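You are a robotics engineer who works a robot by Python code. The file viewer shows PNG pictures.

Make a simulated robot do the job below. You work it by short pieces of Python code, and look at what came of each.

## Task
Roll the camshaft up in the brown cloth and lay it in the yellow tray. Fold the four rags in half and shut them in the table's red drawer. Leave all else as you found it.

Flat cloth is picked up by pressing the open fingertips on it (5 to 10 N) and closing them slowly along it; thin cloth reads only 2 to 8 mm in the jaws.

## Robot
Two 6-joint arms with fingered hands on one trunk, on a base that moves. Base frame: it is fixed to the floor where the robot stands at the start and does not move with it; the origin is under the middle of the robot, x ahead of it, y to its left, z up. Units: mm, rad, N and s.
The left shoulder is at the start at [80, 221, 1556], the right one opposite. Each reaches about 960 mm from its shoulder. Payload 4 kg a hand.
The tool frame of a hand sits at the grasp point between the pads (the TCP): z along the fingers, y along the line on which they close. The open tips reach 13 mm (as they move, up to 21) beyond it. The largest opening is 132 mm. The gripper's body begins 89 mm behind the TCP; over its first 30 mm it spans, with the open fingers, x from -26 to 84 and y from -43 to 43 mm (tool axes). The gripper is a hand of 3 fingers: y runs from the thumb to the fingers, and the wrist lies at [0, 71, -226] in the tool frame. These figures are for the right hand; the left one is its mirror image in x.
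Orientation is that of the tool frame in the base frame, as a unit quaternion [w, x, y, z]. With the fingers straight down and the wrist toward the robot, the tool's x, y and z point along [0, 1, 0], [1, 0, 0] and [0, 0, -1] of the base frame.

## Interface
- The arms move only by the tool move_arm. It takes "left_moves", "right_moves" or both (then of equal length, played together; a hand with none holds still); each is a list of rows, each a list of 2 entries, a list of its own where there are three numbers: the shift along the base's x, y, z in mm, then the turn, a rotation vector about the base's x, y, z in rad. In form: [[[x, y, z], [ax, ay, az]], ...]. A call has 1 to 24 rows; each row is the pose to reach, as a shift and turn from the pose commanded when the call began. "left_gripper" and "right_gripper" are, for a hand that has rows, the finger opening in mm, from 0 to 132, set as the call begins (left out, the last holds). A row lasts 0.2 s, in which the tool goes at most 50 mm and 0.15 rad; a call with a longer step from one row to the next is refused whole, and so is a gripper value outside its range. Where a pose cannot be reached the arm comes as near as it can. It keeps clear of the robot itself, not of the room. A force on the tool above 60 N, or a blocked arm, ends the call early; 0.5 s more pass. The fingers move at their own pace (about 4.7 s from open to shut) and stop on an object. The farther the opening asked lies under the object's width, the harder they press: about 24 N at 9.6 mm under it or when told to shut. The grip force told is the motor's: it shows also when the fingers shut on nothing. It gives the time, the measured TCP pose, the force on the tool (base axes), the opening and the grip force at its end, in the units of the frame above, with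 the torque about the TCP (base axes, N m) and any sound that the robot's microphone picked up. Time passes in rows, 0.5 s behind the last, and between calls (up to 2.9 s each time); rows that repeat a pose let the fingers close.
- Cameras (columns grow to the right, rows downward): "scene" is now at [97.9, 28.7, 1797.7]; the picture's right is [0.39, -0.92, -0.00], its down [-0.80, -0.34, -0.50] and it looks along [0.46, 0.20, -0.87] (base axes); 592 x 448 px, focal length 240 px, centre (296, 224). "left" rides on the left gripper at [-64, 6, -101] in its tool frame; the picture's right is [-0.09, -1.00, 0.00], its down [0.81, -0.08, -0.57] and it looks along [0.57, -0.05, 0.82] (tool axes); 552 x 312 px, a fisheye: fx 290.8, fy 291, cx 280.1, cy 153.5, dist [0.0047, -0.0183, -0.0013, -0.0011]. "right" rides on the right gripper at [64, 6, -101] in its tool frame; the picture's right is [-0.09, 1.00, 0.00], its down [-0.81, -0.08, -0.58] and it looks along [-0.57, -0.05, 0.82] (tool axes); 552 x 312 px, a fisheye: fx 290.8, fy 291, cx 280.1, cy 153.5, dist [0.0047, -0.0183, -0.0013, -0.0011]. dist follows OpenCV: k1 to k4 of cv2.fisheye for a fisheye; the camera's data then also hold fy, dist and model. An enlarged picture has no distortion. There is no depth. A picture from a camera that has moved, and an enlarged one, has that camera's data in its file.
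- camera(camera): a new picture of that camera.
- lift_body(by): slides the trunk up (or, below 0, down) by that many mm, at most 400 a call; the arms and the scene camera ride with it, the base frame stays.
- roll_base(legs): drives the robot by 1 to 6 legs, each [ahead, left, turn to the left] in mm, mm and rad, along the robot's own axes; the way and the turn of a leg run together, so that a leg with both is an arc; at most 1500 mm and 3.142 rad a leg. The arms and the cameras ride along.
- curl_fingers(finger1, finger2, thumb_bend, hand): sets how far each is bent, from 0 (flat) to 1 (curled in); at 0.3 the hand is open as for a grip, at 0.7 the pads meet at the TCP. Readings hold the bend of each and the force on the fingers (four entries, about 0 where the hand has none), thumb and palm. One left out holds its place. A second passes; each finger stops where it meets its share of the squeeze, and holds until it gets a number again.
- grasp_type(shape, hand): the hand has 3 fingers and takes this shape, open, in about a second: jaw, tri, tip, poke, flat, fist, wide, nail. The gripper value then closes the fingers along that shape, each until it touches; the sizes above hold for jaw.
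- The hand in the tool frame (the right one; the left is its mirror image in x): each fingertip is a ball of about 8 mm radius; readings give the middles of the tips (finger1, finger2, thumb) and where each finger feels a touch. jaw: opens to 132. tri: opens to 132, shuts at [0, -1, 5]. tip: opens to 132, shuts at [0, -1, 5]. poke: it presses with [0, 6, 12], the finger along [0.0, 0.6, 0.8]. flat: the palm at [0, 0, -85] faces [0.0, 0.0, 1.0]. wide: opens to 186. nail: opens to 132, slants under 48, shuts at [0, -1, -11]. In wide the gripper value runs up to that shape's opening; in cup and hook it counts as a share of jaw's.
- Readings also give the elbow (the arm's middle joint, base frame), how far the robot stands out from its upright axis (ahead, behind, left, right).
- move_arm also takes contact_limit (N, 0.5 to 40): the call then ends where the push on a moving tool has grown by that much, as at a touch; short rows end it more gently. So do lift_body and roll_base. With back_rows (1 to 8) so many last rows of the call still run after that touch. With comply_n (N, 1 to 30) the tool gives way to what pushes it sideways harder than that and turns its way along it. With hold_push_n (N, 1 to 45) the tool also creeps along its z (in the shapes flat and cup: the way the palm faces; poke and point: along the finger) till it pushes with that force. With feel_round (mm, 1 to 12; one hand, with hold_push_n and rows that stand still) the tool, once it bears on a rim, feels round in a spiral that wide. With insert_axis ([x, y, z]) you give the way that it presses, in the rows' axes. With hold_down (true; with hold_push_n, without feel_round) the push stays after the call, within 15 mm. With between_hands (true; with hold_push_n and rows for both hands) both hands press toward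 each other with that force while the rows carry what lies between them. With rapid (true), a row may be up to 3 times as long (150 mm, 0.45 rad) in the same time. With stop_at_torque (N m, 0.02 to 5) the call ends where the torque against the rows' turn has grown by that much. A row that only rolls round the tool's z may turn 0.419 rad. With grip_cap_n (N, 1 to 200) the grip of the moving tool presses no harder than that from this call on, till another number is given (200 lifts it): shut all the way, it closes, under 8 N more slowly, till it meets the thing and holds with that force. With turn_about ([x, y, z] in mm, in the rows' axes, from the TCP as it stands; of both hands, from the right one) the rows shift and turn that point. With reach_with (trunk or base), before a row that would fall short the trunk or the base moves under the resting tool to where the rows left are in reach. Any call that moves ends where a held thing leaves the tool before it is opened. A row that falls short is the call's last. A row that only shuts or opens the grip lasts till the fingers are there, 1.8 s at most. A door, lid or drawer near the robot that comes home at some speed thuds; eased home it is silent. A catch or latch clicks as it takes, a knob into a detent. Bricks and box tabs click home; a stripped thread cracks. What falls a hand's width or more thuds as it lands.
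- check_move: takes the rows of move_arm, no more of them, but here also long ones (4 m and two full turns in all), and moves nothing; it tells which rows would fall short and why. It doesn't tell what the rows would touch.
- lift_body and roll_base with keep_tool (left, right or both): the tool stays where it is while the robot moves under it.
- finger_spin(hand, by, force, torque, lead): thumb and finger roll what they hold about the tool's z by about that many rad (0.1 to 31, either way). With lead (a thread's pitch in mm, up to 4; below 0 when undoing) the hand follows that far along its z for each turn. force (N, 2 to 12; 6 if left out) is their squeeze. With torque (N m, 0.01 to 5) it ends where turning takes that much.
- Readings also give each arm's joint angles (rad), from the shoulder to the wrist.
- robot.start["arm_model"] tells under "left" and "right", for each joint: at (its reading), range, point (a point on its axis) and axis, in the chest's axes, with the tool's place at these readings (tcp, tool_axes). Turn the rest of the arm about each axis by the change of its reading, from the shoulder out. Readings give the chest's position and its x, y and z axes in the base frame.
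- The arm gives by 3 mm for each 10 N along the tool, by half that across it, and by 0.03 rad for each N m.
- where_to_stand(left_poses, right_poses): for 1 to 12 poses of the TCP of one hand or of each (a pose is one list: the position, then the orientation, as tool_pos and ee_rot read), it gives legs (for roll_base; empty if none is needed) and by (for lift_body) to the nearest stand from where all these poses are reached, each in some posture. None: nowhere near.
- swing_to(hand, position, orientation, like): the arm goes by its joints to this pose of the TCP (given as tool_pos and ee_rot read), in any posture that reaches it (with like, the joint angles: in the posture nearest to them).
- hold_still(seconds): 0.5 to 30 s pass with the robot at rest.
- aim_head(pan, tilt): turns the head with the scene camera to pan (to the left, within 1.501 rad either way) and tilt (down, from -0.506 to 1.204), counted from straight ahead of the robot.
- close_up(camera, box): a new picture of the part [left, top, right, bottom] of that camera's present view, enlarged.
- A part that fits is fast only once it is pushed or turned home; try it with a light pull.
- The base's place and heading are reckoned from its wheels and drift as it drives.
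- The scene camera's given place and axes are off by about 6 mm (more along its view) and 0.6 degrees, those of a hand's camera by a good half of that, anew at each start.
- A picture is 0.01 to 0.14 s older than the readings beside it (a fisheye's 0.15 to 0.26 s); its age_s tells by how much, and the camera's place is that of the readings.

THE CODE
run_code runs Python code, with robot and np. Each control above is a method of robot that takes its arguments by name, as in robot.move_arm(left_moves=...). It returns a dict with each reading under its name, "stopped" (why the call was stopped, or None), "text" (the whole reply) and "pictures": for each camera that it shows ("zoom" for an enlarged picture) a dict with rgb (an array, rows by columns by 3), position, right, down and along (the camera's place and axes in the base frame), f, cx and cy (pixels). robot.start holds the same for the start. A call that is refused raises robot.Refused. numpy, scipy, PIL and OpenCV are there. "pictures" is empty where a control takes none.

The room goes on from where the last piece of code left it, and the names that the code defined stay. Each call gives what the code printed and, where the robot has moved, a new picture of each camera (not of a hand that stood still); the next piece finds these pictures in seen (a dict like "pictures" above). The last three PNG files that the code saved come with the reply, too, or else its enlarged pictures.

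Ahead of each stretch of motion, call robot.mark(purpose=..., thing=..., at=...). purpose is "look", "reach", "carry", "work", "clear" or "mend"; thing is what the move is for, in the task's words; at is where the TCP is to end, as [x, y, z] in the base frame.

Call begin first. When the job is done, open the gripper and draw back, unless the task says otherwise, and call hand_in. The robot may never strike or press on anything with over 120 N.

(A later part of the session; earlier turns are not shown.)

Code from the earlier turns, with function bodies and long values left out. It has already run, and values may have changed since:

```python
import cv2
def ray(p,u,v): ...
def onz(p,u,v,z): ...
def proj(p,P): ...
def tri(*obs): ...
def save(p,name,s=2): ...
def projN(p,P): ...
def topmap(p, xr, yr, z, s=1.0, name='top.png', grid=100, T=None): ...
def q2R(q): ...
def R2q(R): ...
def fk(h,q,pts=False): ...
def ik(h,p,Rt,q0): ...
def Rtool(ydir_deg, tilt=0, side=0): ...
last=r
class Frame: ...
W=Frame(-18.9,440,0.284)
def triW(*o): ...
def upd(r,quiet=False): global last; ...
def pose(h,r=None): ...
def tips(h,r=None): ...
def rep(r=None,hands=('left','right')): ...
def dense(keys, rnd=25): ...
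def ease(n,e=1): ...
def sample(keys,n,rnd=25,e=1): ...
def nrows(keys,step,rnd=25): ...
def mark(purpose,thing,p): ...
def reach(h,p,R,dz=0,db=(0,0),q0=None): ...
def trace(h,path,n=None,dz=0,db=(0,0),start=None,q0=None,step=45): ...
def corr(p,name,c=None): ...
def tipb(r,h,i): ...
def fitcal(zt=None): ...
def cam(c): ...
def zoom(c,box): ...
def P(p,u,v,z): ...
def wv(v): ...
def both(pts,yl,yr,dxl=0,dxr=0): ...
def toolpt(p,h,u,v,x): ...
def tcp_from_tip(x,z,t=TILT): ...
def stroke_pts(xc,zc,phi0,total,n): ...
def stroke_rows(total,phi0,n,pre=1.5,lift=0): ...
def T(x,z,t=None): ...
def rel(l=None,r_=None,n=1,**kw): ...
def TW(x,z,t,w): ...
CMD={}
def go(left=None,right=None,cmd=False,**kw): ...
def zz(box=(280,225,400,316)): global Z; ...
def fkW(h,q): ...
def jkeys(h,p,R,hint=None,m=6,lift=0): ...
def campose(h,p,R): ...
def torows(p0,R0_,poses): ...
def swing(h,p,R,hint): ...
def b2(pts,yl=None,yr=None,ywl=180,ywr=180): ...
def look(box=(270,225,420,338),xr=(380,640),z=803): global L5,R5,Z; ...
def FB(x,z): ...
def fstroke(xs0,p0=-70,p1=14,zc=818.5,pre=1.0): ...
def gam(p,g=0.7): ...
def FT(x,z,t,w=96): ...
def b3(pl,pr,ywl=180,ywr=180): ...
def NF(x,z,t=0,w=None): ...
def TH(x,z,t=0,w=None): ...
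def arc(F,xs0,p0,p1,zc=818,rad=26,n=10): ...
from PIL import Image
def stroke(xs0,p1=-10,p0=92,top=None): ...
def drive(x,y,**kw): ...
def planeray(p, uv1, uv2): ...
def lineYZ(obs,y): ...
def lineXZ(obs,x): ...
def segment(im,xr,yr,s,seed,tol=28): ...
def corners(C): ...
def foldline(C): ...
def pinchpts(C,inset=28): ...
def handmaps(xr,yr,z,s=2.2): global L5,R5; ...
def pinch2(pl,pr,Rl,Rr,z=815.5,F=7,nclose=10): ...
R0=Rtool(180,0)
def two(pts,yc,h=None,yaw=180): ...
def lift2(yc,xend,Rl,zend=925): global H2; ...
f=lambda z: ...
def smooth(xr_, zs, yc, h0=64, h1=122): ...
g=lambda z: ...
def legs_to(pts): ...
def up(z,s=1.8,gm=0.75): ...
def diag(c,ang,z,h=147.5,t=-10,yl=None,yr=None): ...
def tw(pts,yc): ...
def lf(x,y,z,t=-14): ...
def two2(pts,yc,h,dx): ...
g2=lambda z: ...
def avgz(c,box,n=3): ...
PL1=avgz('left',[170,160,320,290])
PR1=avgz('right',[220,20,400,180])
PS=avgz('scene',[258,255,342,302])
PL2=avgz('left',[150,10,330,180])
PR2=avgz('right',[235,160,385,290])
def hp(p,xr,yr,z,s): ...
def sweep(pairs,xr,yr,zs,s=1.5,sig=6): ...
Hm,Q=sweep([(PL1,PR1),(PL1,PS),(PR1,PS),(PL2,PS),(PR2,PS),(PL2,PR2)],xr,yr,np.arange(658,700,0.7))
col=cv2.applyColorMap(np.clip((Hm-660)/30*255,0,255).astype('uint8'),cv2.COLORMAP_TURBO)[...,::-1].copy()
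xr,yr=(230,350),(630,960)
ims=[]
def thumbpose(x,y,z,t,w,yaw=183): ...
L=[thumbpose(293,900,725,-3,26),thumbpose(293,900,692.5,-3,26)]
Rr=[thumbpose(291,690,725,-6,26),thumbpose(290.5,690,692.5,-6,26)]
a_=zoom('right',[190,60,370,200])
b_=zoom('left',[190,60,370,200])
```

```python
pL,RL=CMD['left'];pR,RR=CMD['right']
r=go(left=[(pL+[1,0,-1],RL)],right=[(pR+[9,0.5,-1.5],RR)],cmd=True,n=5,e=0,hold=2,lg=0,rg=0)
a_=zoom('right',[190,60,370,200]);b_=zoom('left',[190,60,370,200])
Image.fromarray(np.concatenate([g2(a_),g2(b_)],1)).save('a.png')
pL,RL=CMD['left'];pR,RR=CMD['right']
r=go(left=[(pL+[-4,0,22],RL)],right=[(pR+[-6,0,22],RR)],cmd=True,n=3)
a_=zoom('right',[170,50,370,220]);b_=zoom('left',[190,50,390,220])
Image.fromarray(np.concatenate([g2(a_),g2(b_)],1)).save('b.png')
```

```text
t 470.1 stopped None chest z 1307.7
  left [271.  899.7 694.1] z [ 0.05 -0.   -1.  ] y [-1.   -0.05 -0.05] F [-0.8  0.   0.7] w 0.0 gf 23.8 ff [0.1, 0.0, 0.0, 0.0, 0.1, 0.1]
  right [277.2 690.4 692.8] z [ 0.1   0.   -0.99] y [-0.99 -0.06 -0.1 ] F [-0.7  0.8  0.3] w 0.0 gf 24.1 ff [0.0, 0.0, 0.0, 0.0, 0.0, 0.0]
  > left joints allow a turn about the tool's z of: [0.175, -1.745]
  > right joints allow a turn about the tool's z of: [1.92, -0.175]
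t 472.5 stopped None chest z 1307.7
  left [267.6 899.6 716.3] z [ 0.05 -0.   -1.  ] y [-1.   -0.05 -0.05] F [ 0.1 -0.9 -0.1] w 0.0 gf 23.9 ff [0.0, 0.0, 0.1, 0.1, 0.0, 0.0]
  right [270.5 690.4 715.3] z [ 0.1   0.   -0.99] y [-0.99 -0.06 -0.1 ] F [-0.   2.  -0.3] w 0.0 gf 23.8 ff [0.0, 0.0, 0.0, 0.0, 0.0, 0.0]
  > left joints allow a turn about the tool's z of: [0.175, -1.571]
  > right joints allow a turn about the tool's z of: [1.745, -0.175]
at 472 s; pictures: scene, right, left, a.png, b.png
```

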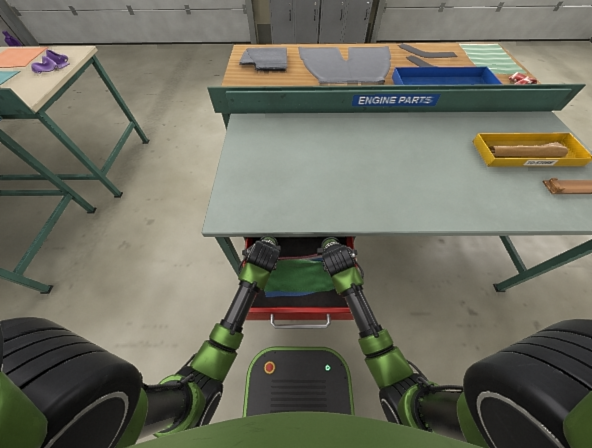

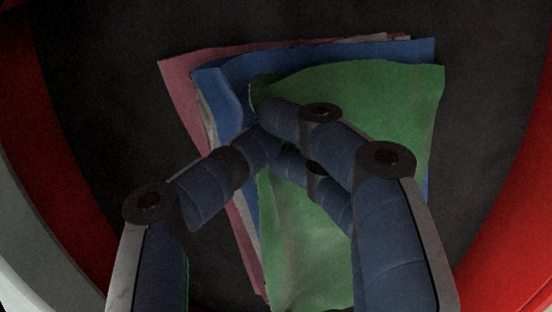

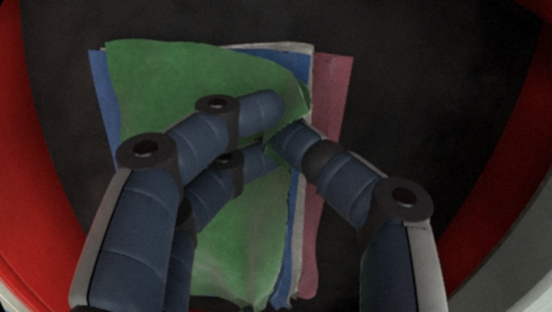

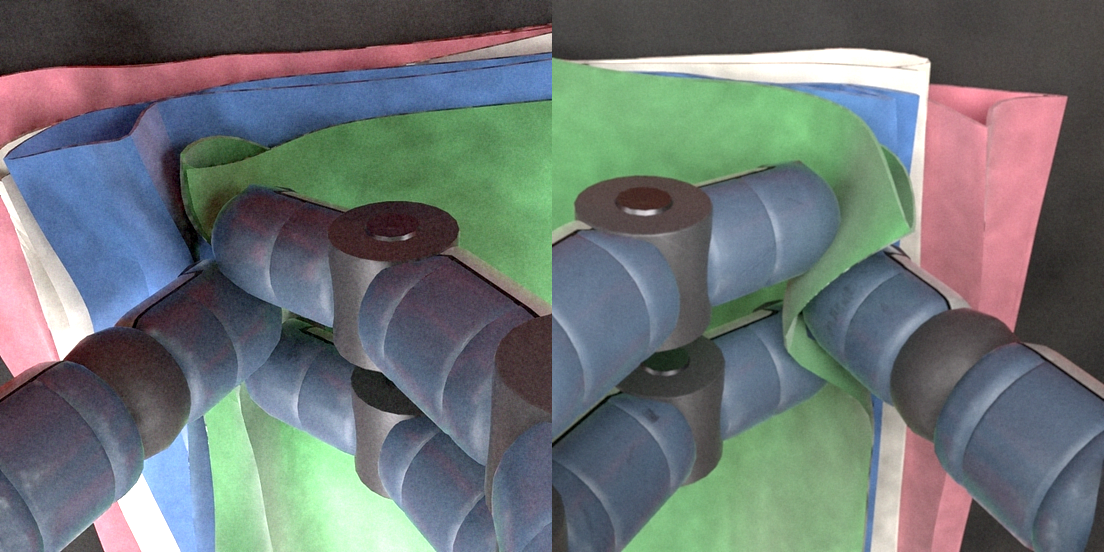

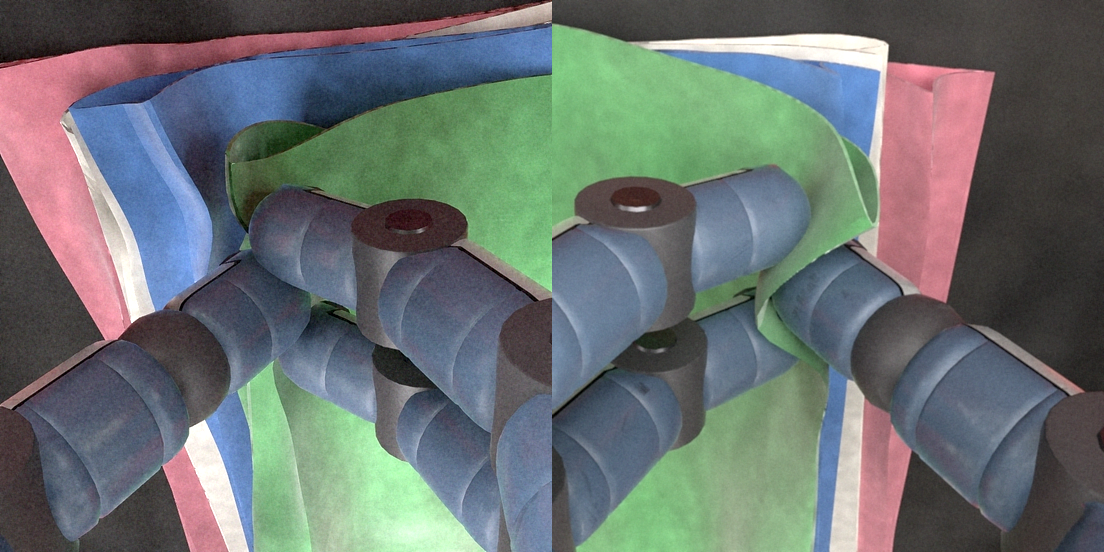

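```python
H2=np.linalg.norm((CMD['left'][0]-CMD['right'][0])[:2])/2;YD=795;print(H2)
r=go(**two2([(245,765,-4),(235,835,-4)],YD,H2,2),cmd=True,step=20,rnd=25)
Z=zoom('scene',[245,240,355,315]);Image.fromarray((255*np.clip(up(Z,1.5,1)/255.*1.8,0,1)).astype('uint8')).save('c.png')
a_=zoom('right',[180,0,400,200]);b_=zoom('left',[160,0,380,200])
Image.fromarray(np.concatenate([g2(a_),g2(b_)],1)).save('a.png')
```

```text
104.76657760117081
t 474.6 stopped None chest z 1307.7
  left [232.5 901.1 835.1] z [ 0.07 -0.   -1.  ] y [-1.   -0.06 -0.07] F [-0.2 -0.7  0. ] w 0.0 gf 24.4 ff [0.1, 0.0, 0.1, 0.0, 0.1, 0.0]
  right [236.4 691.8 835.8] z [ 0.07  0.01 -1.  ] y [-1.   -0.06 -0.07] F [ 0.2  1.5 -0.7] w 0.0 gf 23.8 ff [0.0, 0.0, 0.0, 0.1, 0.0, 0.1]
  > left joints allow a turn about the tool's z of: [0.175, -1.222]
  > right joints allow a turn about the tool's z of: [1.222, 0.0]
at 476 s; pictures: scene, right, left, c.png, a.png
```

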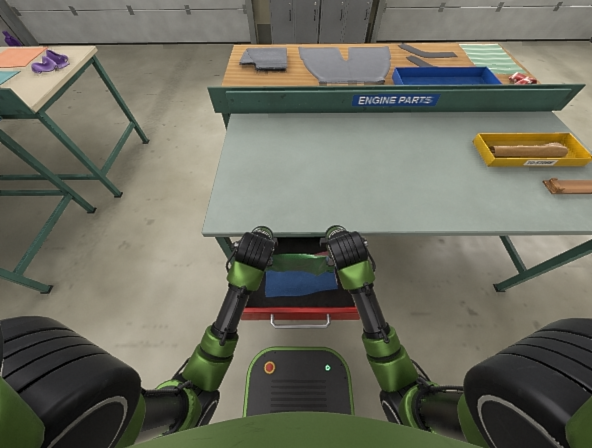

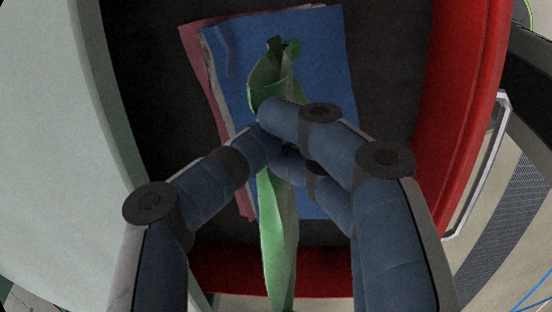

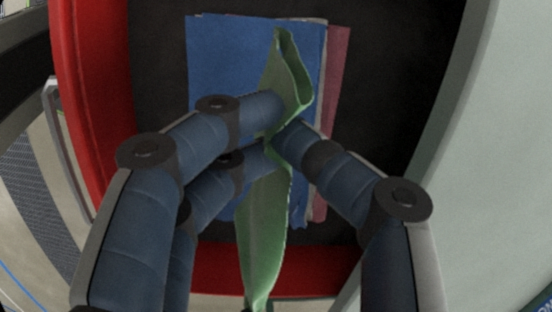

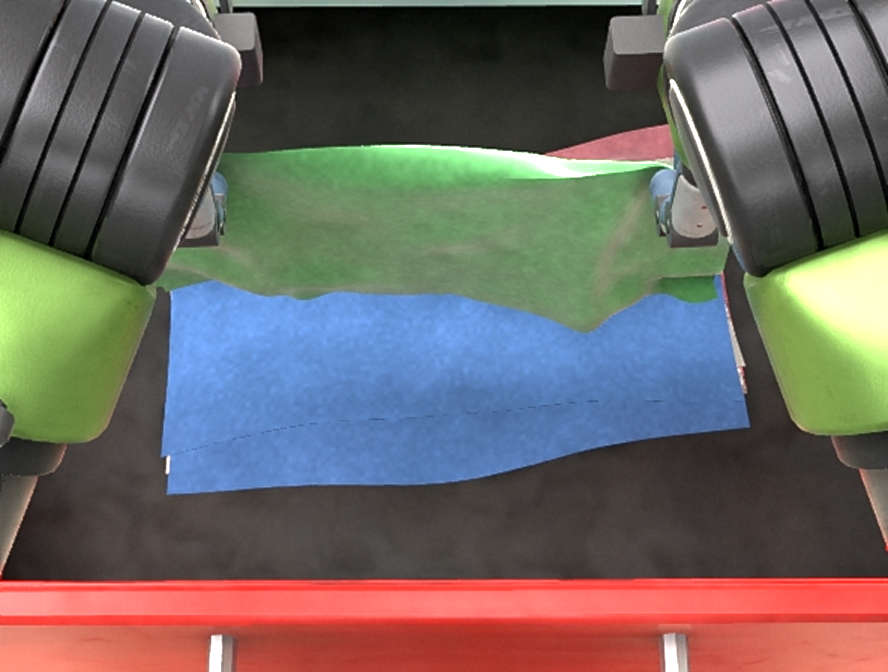

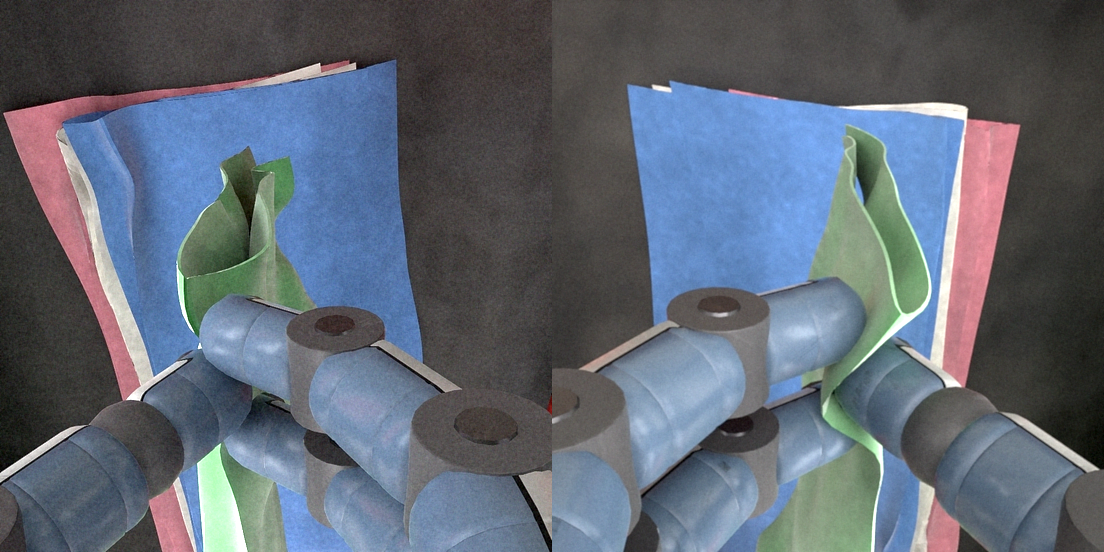

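```python
mark('mend','green rag',(263,795,699))
r=go(**two2([(150,822,-2),(118,800,0),(122,785,0),(172,764,0),(205,742,0)],YD,H2,6),cmd=True,step=18,rnd=14)
a_=zoom('right',[180,0,460,200]);b_=zoom('left',[100,0,380,200])
Image.fromarray(np.concatenate([g2(a_),g2(b_)],1)).save('a.png')
```

```text
t 479.7 stopped None chest z 1307.8
  left [198.8 900.4 741.7] z [ 0. -0. -1.] y [-1.   -0.05 -0.  ] F [-0.5 -1.   0.6] w 0.0 gf 23.6 ff [0.1, 0.0, 0.0, 0.1, 0.0, 0.0]
  right [210.3 691.5 742.8] z [ 0.  0. -1.] y [-1.   -0.05 -0.  ] F [-0.2  2.   0.3] w 0.0 gf 23.9 ff [0.0, 0.0, 0.1, 0.0, 0.0, 0.0]
  > left joints allow a turn about the tool's z of: [0.175, -1.396]
  > right joints allow a turn about the tool's z of: [1.396, -0.175]
at 480 s; pictures: scene, right, left, a.png
```

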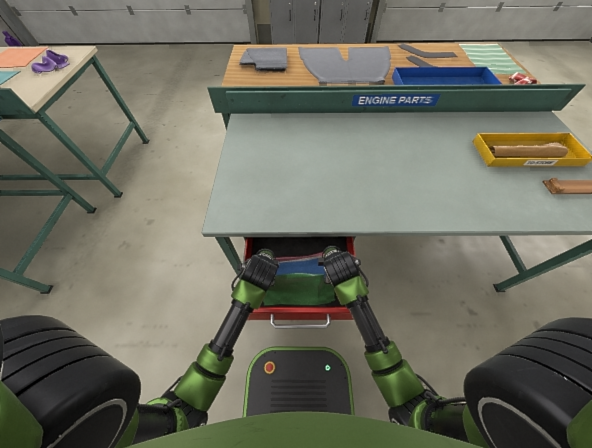

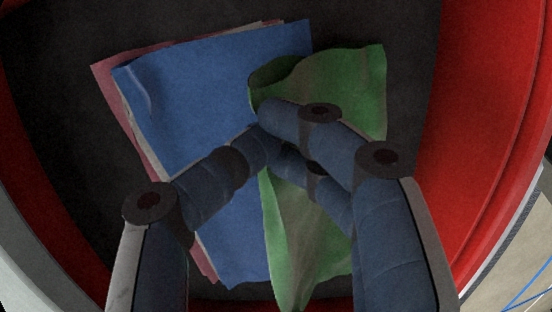

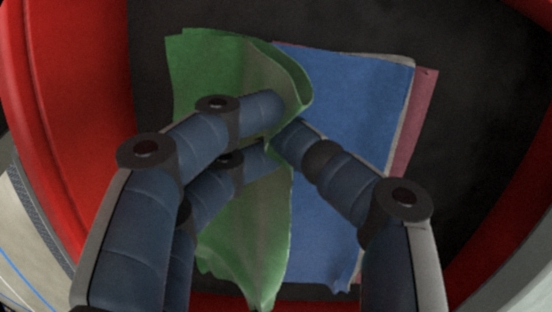

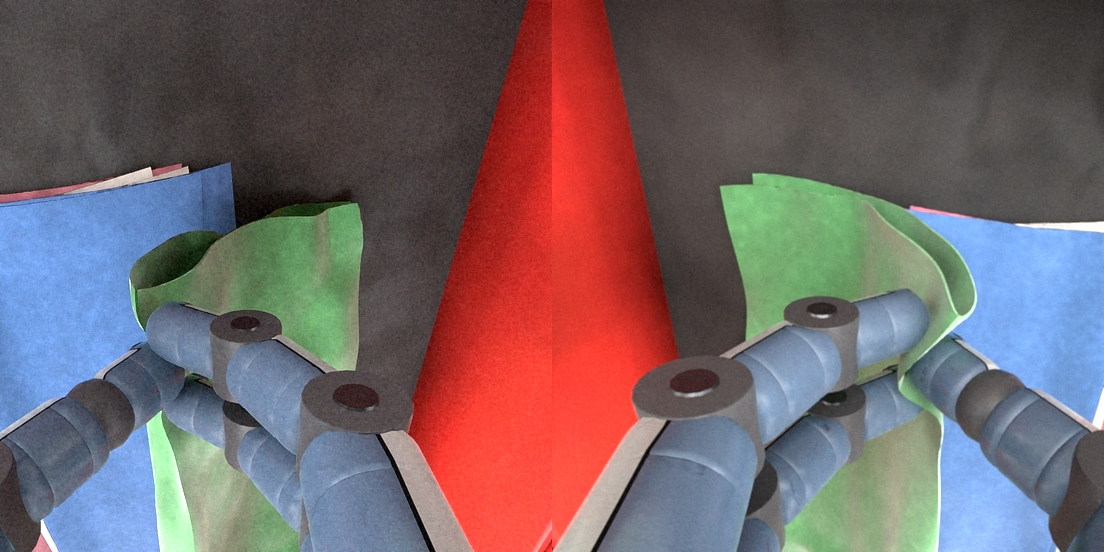

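```python
r=go(**two2([(242,714,0),(266,699,0)],YD,H2,7),cmd=True,step=15,rnd=12,e=0.5,quiet=True)
a_=zoom('right',[180,0,480,200]);b_=zoom('left',[80,0,380,200])
Image.fromarray(np.concatenate([g2(a_),g2(b_)],1)).save('a.png')
mark('clear','green rag',(258,795,790))
r=go(**two2([(283,704,0)],YD,H2-1,7),cmd=True,n=6,lg=30,rg=30,e=0,quiet=True)
r=go(**two2([(286,716,0),(277,738,0),(262,760,0),(258,790,0)],YD,H2+3,5),cmd=True,step=22,rnd=10,lg=40,rg=40)
iL,iR=handmaps((80,380),(620,960),672,2)
Z=zoom('scene',[250,248,350,310]);Image.fromarray((255*np.clip(up(Z,1.5,1)/255.*1.8,0,1)).astype('uint8')).save('c.png')
```

```text
t 485.2 stopped None chest z 1307.7
  left [252.5 904.  789.6] z [ 0. -0. -1.] y [-1.   -0.05 -0.  ] F [0.3 0.5 0.2] w 41.6 gf 0.0 ff [0.0, 0.0, 0.1, 0.0, 0.0, 0.1]
  right [262.2 688.1 790.5] z [ 0. -0. -1.] y [-1.   -0.05 -0.  ] F [ 0.3  0.5 -0.4] w 40.0 gf 0.1 ff [0.0, 0.1, 0.1, 0.0, 0.0, 0.1]
  > left joints allow a turn about the tool's z of: [0.175, -1.222]
  > right joints allow a turn about the tool's z of: [1.396, 0.0]
at 485 s; pictures: scene, right, left, a.png, b.png, c.png
```

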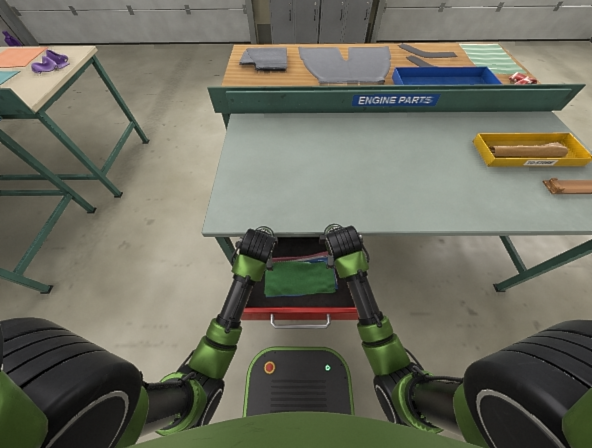

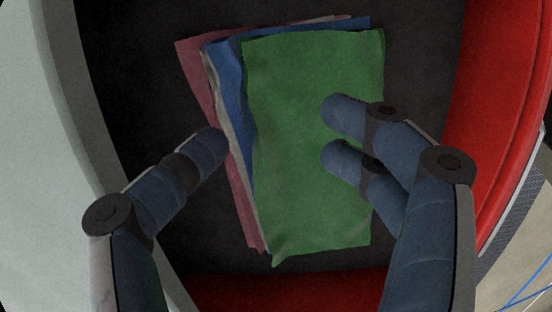

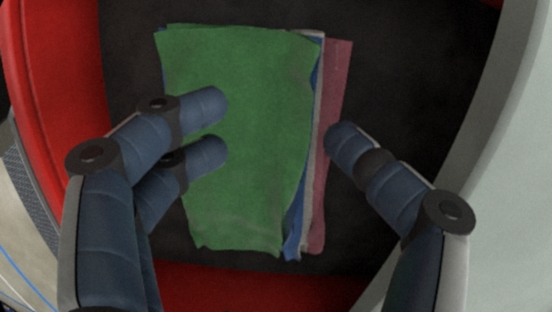

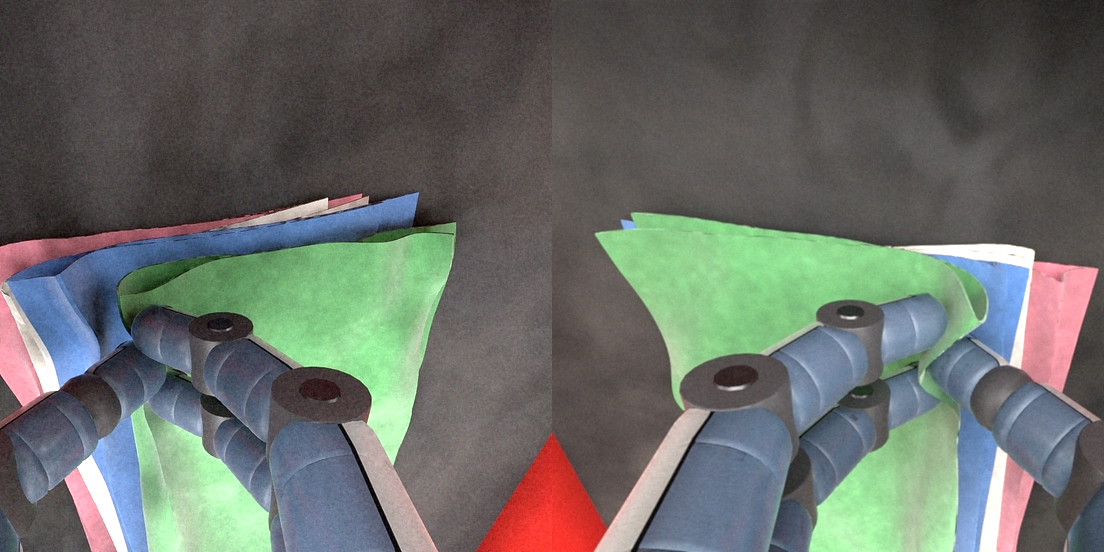

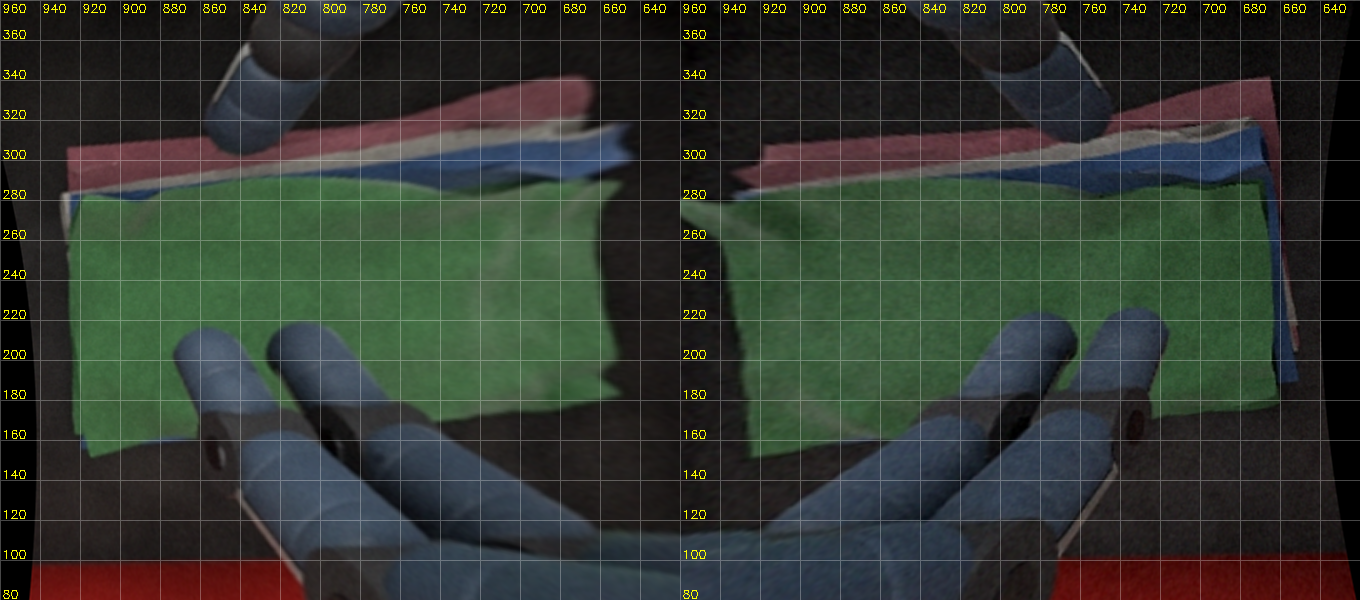

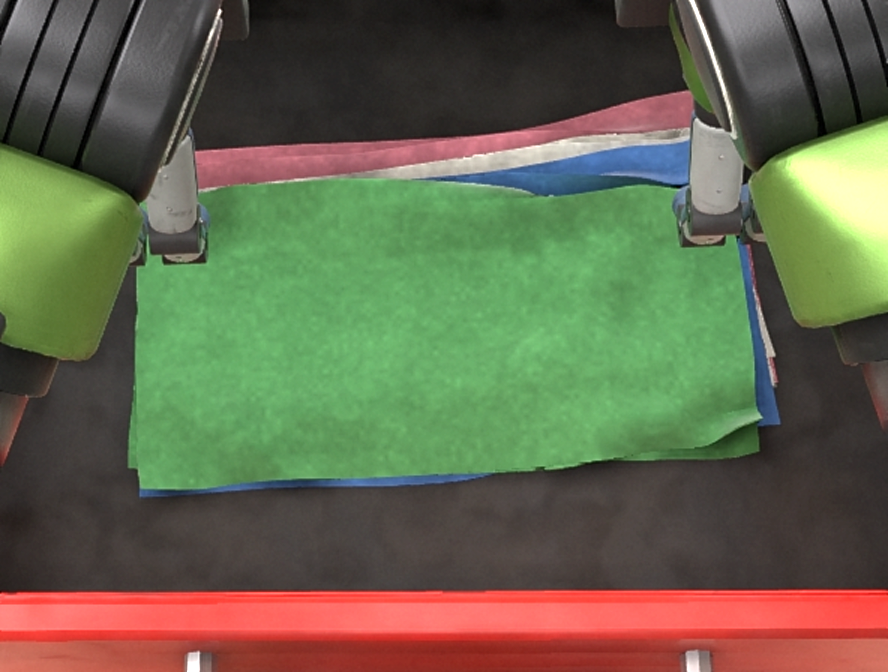

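```python
mark('reach','red drawer',(20,845,730))
drive(-325,790)
Z=zoom('scene',[235,225,365,320]);ZL=cam('left');ZR=cam('right')
topmap(Z,(0,200),(660,920),739,3.5,'a.png',T=W.b,grid=20)
t=-38;Rp=Rtool(183,t)
h='left';q=last[h+'_joint angles']
for p,R in [((100,880,825),Rtool(183,-8)),((20,850,815),Rtool(183,-22)),((10,840,770),Rtool(183,-34)),((12,840,727),Rp)]+[((x,840,727),Rp) for x in (60,120,180,240,320)]:
    qq,e=reach(h,p,R,0,(0,0),q);q=list(qq[:2])+[0]+list(qq[2:]);print(p,qq,e)
```

```text
t 487.2 stopped None chest z 1307.7
  left [129.  902.3 789.5] z [-0. -0. -1.] y [-1.   -0.05  0.  ] F [-0.   0.3  0.5] w 41.6 gf 0.1 ff [0.0, 0.1, 0.1, 0.0, 0.0, 0.0]
  right [138.7 686.4 790.2] z [ 0. -0. -1.] y [-1.   -0.05 -0.  ] F [ 0.4  0.2 -0.3] w 40.0 gf 0.0 ff [0.1, 0.0, 0.0, 0.0, 0.1, 0.1]
chest [-324.8  789.8 1307.7] hd 0.012
(100, 880, 825) [-0.51 -0.22  2.21 -0.42 -1.26 -2.62] 0.0
(20, 850, 815) [-0.96 -0.47  2.27 -0.92 -1.21 -2.07] 0.0
(10, 840, 770) [-1.18 -0.5   2.05 -1.28 -1.23 -1.66] 0.0
(12, 840, 727) [-1.22 -0.47  1.87 -1.41 -1.24 -1.46] 0.0
(60, 840, 727) [-1.01 -0.42  1.84 -1.41 -1.03 -1.52] 0.0
(120, 840, 727) [-0.81 -0.32  1.77 -1.4  -0.84 -1.6 ] 0.0
(180, 840, 727) [-0.67 -0.2   1.68 -1.36 -0.7  -1.66] 0.0
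(240, 840, 727) [-0.56 -0.07  1.55 -1.34 -0.6  -1.71] 0.0
(320, 840, 727) [-0.46  0.12  1.33 -1.35 -0.5  -1.7 ] 0.0
at 487 s; pictures: scene, right, left, a.png
```

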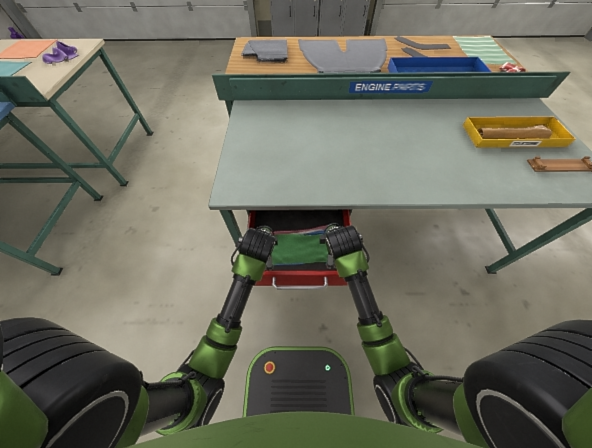

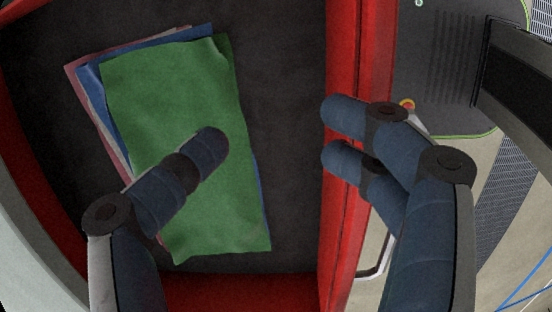

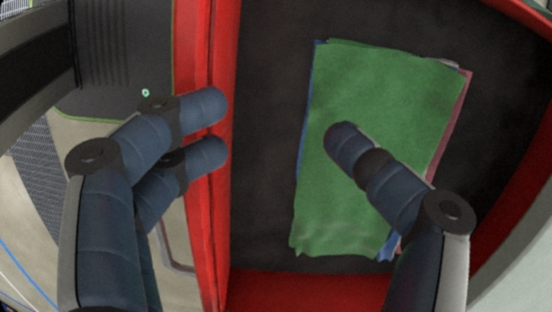

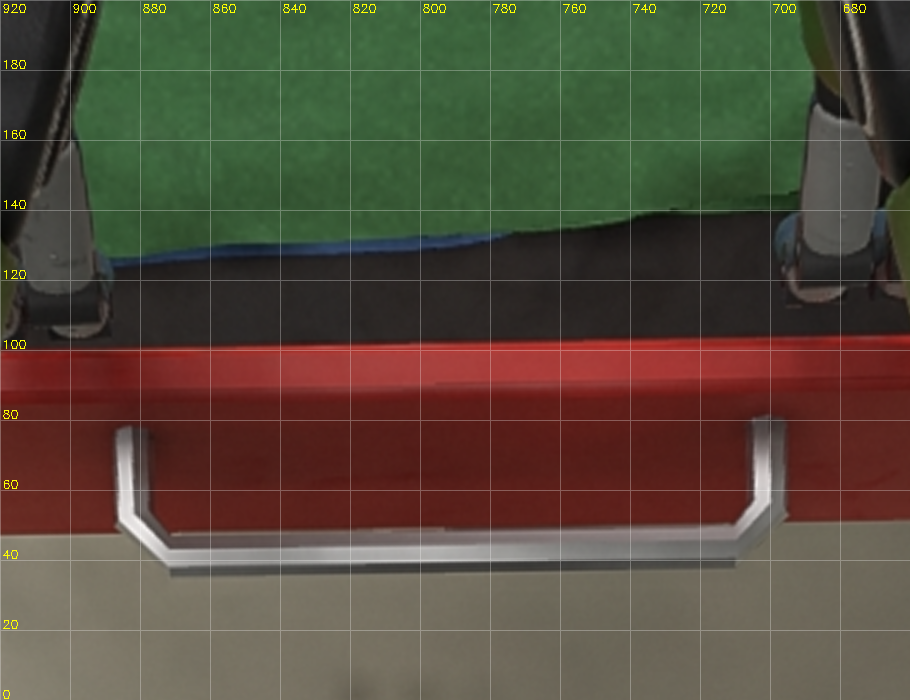

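```python
L=[((110,890,825),Rtool(183,-6)),((15,845,818),Rtool(183,-22)),((2,832,770),Rtool(183,-34)),((6,828,727),Rp)]
Rr=[((135,680,830),R0),((110,670,860),R0),((90,665,875),R0),((75,660,885),R0)]
r=go(left=L,right=Rr,cmd=True,step=28,rnd=25,lg=0)
mark('work','red drawer',(299,831,727))
r=go(left=[((272,831,727),Rp)],cmd=True,n=22)
Z=zoom('scene',[235,180,365,275]);Image.fromarray(up(Z,1.4)).save('a.png')
```

```text
t 490.1 stopped None chest z 1307.8
  left [  5.  828.4 727.4] z [ 0.61  0.03 -0.79] y [-0.79 -0.05 -0.61] F [-0.4  0.6  1.4] w 0.0 gf 3.1 ff [0.0, 0.1, 0.0, 0.0, 0.0, 0.0]
  right [ 74.2 660.  885.3] z [ 0. -0. -1.] y [-1. -0. -0.] F [ 0.1  1.  -0.1] w 40.0 gf 0.0 ff [0.0, 0.0, 0.0, 0.2, 0.0, 0.1]
  > left joints allow a turn about the tool's z of: [1.047, -1.396]
  > right joints allow a turn about the tool's z of: [0.873, 0.0]
t 495.2 stopped None chest z 1307.7
  left [270.2 831.2 727.3] z [ 0.62  0.03 -0.78] y [-0.78 -0.04 -0.62] F [-5.3  1.  -0.1] w 7.3 gf 24.2 ff [0.0, 0.0, 0.1, 0.0, 13.6, 0.0]
  right [ 74.2 659.7 885.3] z [ 0. -0. -1.] y [-1. -0. -0.] F [-0.1  1.2  0.1] w 40.0 gf 0.0 ff [0.0, 0.0, 0.1, 0.0, 0.0, 0.0]
  > left joints allow a turn about the tool's z of: [0.349, -5.411]
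at 496 s; pictures: scene, right, left, a.png
```

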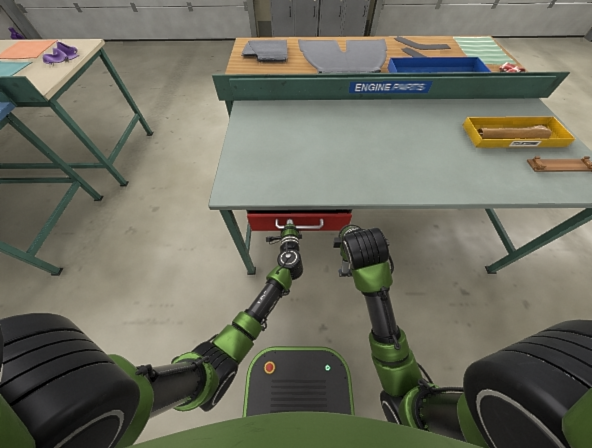

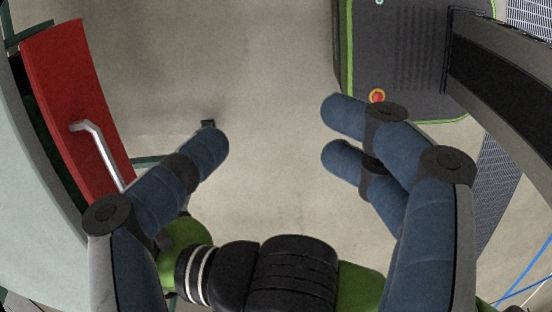

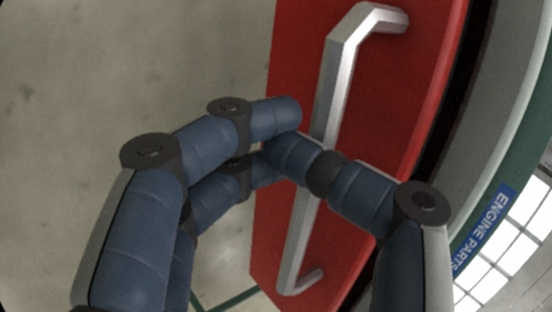

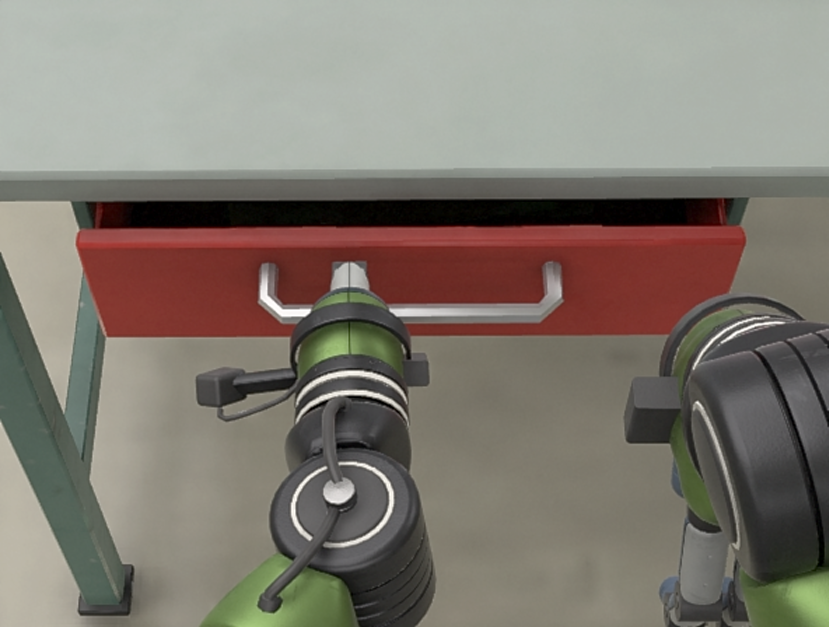

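```python
print(tips('left'))
r=go(left=[((326,831.5,727),Rp)],cmd=True,n=14,e=0,contact_limit=11)
print(r['text'][:600]);print(tips('left'))
Z=zoom('scene',[235,180,365,275]);Image.fromarray(up(Z,1.4)).save('a.png')
b_=zoom('right',[0,10,160,200]);Image.fromarray(up(b_,1.3,0.7)).save('b.png')
```

```text
[[271.366 843.462 727.061]
 [273.75  819.459 727.554]
 [270.632 831.816 733.512]]
t 501.4 stopped stopped in row 14 (left hand): the force on the tool changed by as much as was asked; the commanded pose now lies on the row's line, as far along as the tool got chest z 1307.7
  left [312.5 831.2 726.5] z [ 0.62  0.03 -0.78] y [-0.78 -0.04 -0.62] F [-2.6  0.3  0.1] w 10.1 gf 24.0 ff [0.0, 0.0, 0.1, 0.1, 0.1, 0.1]
  right [ 75.3 659.4 885.2] z [ 0. -0. -1.] y [-1. -0. -0.] F [-0.6 -0.2  0.3] w 40.0 gf 0.0 ff [0.0, 0.0, 0.1, 0.1, 0.1, 0.1]
  > left joints allow a turn about the tool's z of: [0.349, -5.411]
  > heard: click
  > stopped in row 14 (left hand): the force on the tool changed by as much as was asked; the commanded pose now lies on the row's line, as far along as the tool got
clock: 501.4
left_tool_pos: [48.2, 1325.5, 726.5]
left_ee_rot: [-0.267, 0.771, -0.545, 0.19]
left_wrist_force: [-2.6, -0.4, 0.1]
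left_torque: [-0.11, 0.12, 0.07]
left_grip_width: 10.1
left_grip_force: 24.0
left_shape: jaw
left_bend: [0.75, 0.75, 0.66]
left_finger forces: [0.0, 0.0, 0.1, 0.1, 0.1, 0.1]
left_fingertips: [[-12.3, -1.4, 1.0], [12.9, -3.0, 1.1], [-0.4, -3.0, -6.3]]
left_joint angles: [-0.492, 0.106, 0.0, 1.344, -1.375, -0.534, -1.677]
left_elbow: [-466.0, 1326.0, 939.0]
right_tool_pos: [-131.4, 1094.1, 885.2]
right_ee_rot: [-0.001, 0.801, -0.598, 0.001]
right_wrist_force: [-0.5, -0
[[313.561 843.604 726.558]
 [316.274 818.518 727.52 ]
 [310.959 831.554 733.303]]
at 503 s; pictures: scene, left, a.png, b.png
```

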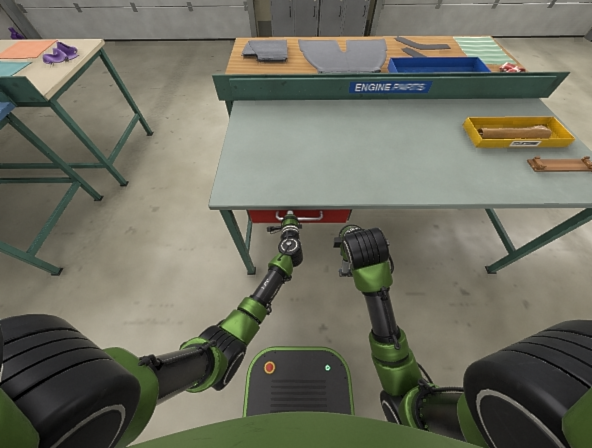

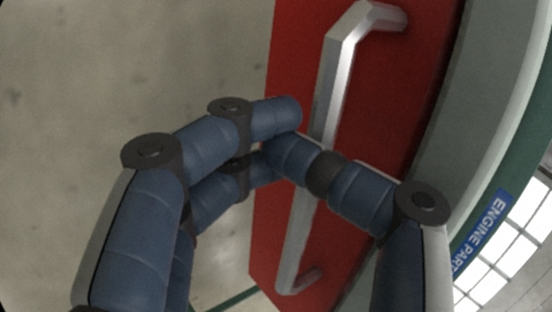

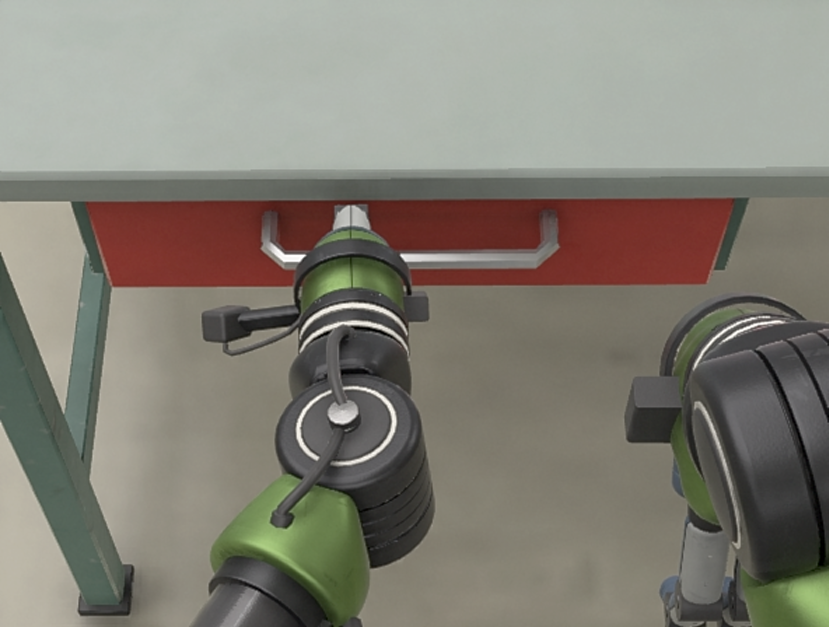

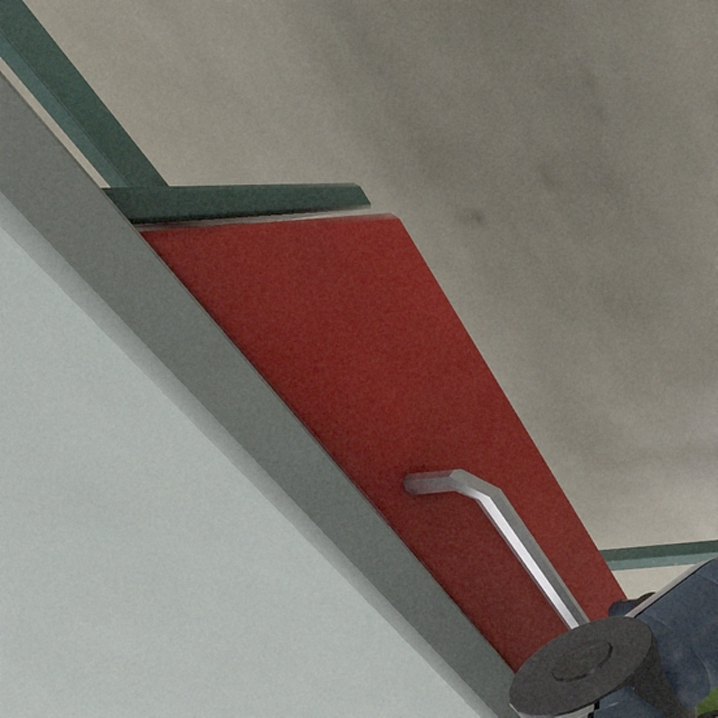

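```python
mark('clear','red drawer',(75,900,885))
r=go(left=[((265,833,735),Rp),((170,865,810),Rtool(183,-20)),((75,900,885),R0)],right=[(pose('right')[0],None)]*3,cmd=True,step=32,rnd=40,lg=90,rg=90)
Z=zoom('scene',[235,180,365,275]);Image.fromarray(up(Z,1.4)).save('a.png')
ZT=zoom('scene',[455,100,585,198]);Image.fromarray(up(ZT,1.6,0.9)).save('b.png')
topmap(Z,(280,440),(560,1020),739,2.2,'c.png',T=W.b,grid=20);
```

```text
t 506.4 stopped None chest z 1307.7
  left [ 74.6 899.8 886.2] z [-0. -0. -1.] y [-1.  0.  0.] F [-0.2  0.2  0.2] w 91.1 gf 0.0 ff [0.1, 0.0, 0.0, 0.0, 0.0, 0.1]
  right [ 75.  658.7 885.7] z [ 0. -0. -1.] y [-1. -0. -0.] F [-0.1  0.4 -0.3] w 90.0 gf 0.0 ff [0.0, 0.0, 0.1, 0.0, 0.0, 0.0]
  > left joints allow a turn about the tool's z of: [0.175, -0.873]
  > right joints allow a turn about the tool's z of: [0.873, 0.0]
at 506 s; pictures: scene, right, left, a.png, b.png, c.png
```

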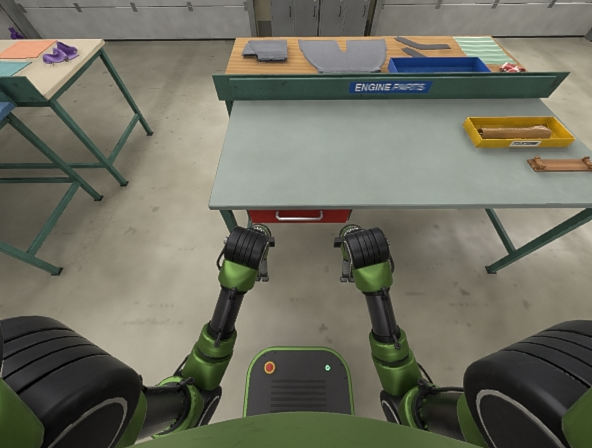

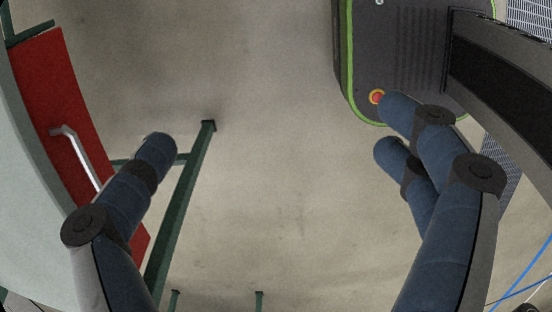

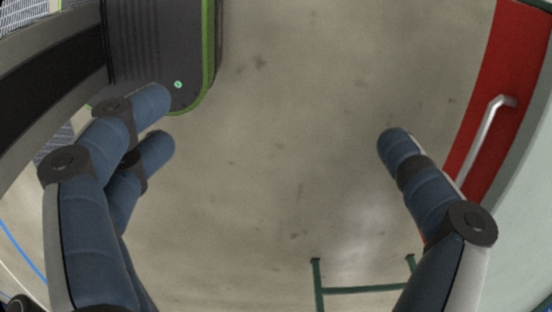

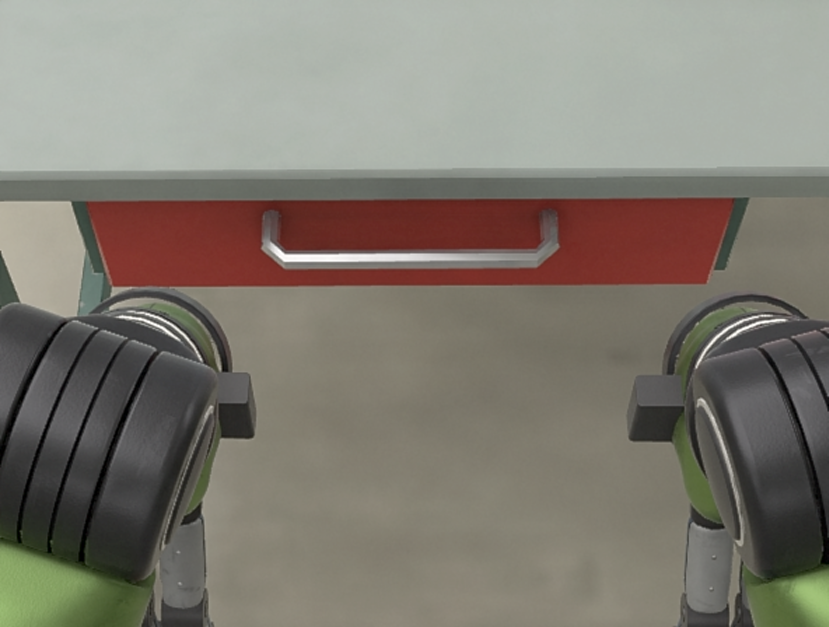

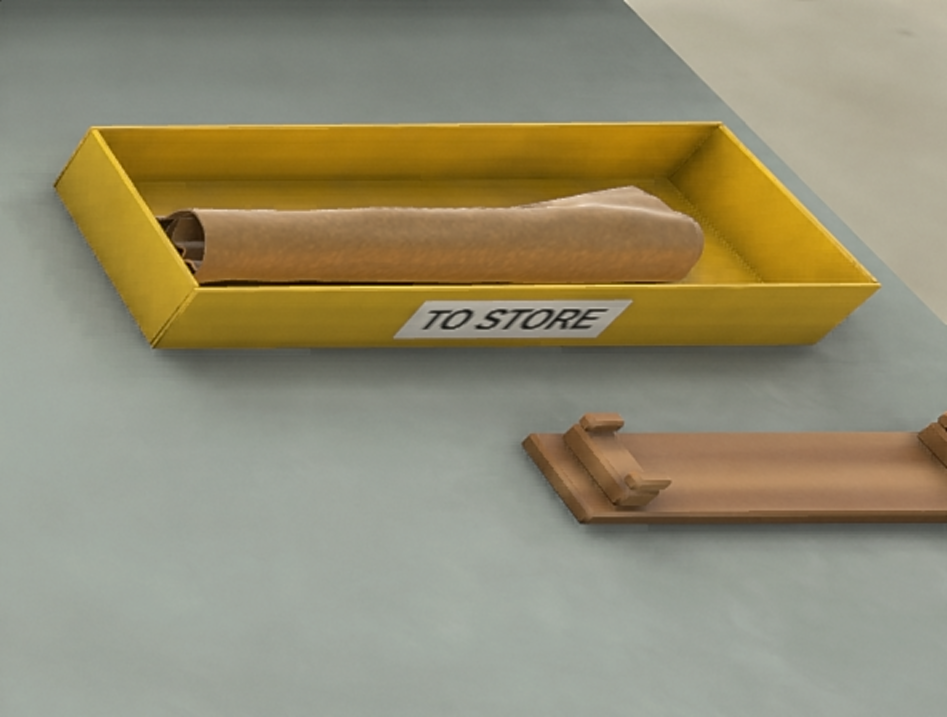

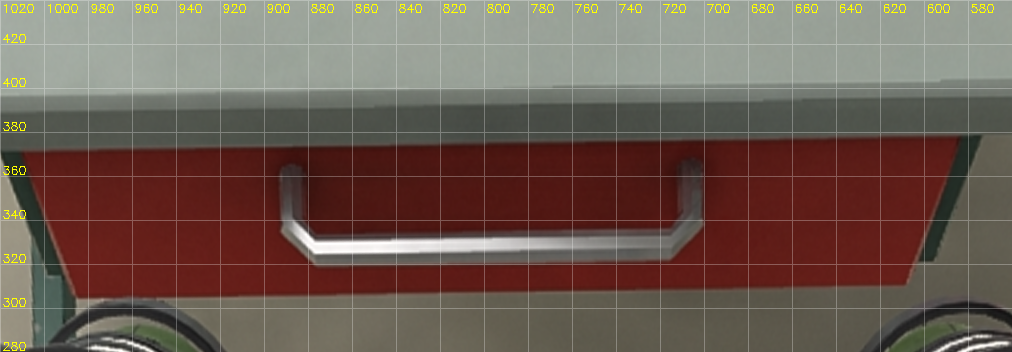

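Request:
hand_in()

```text
Handed in.
```

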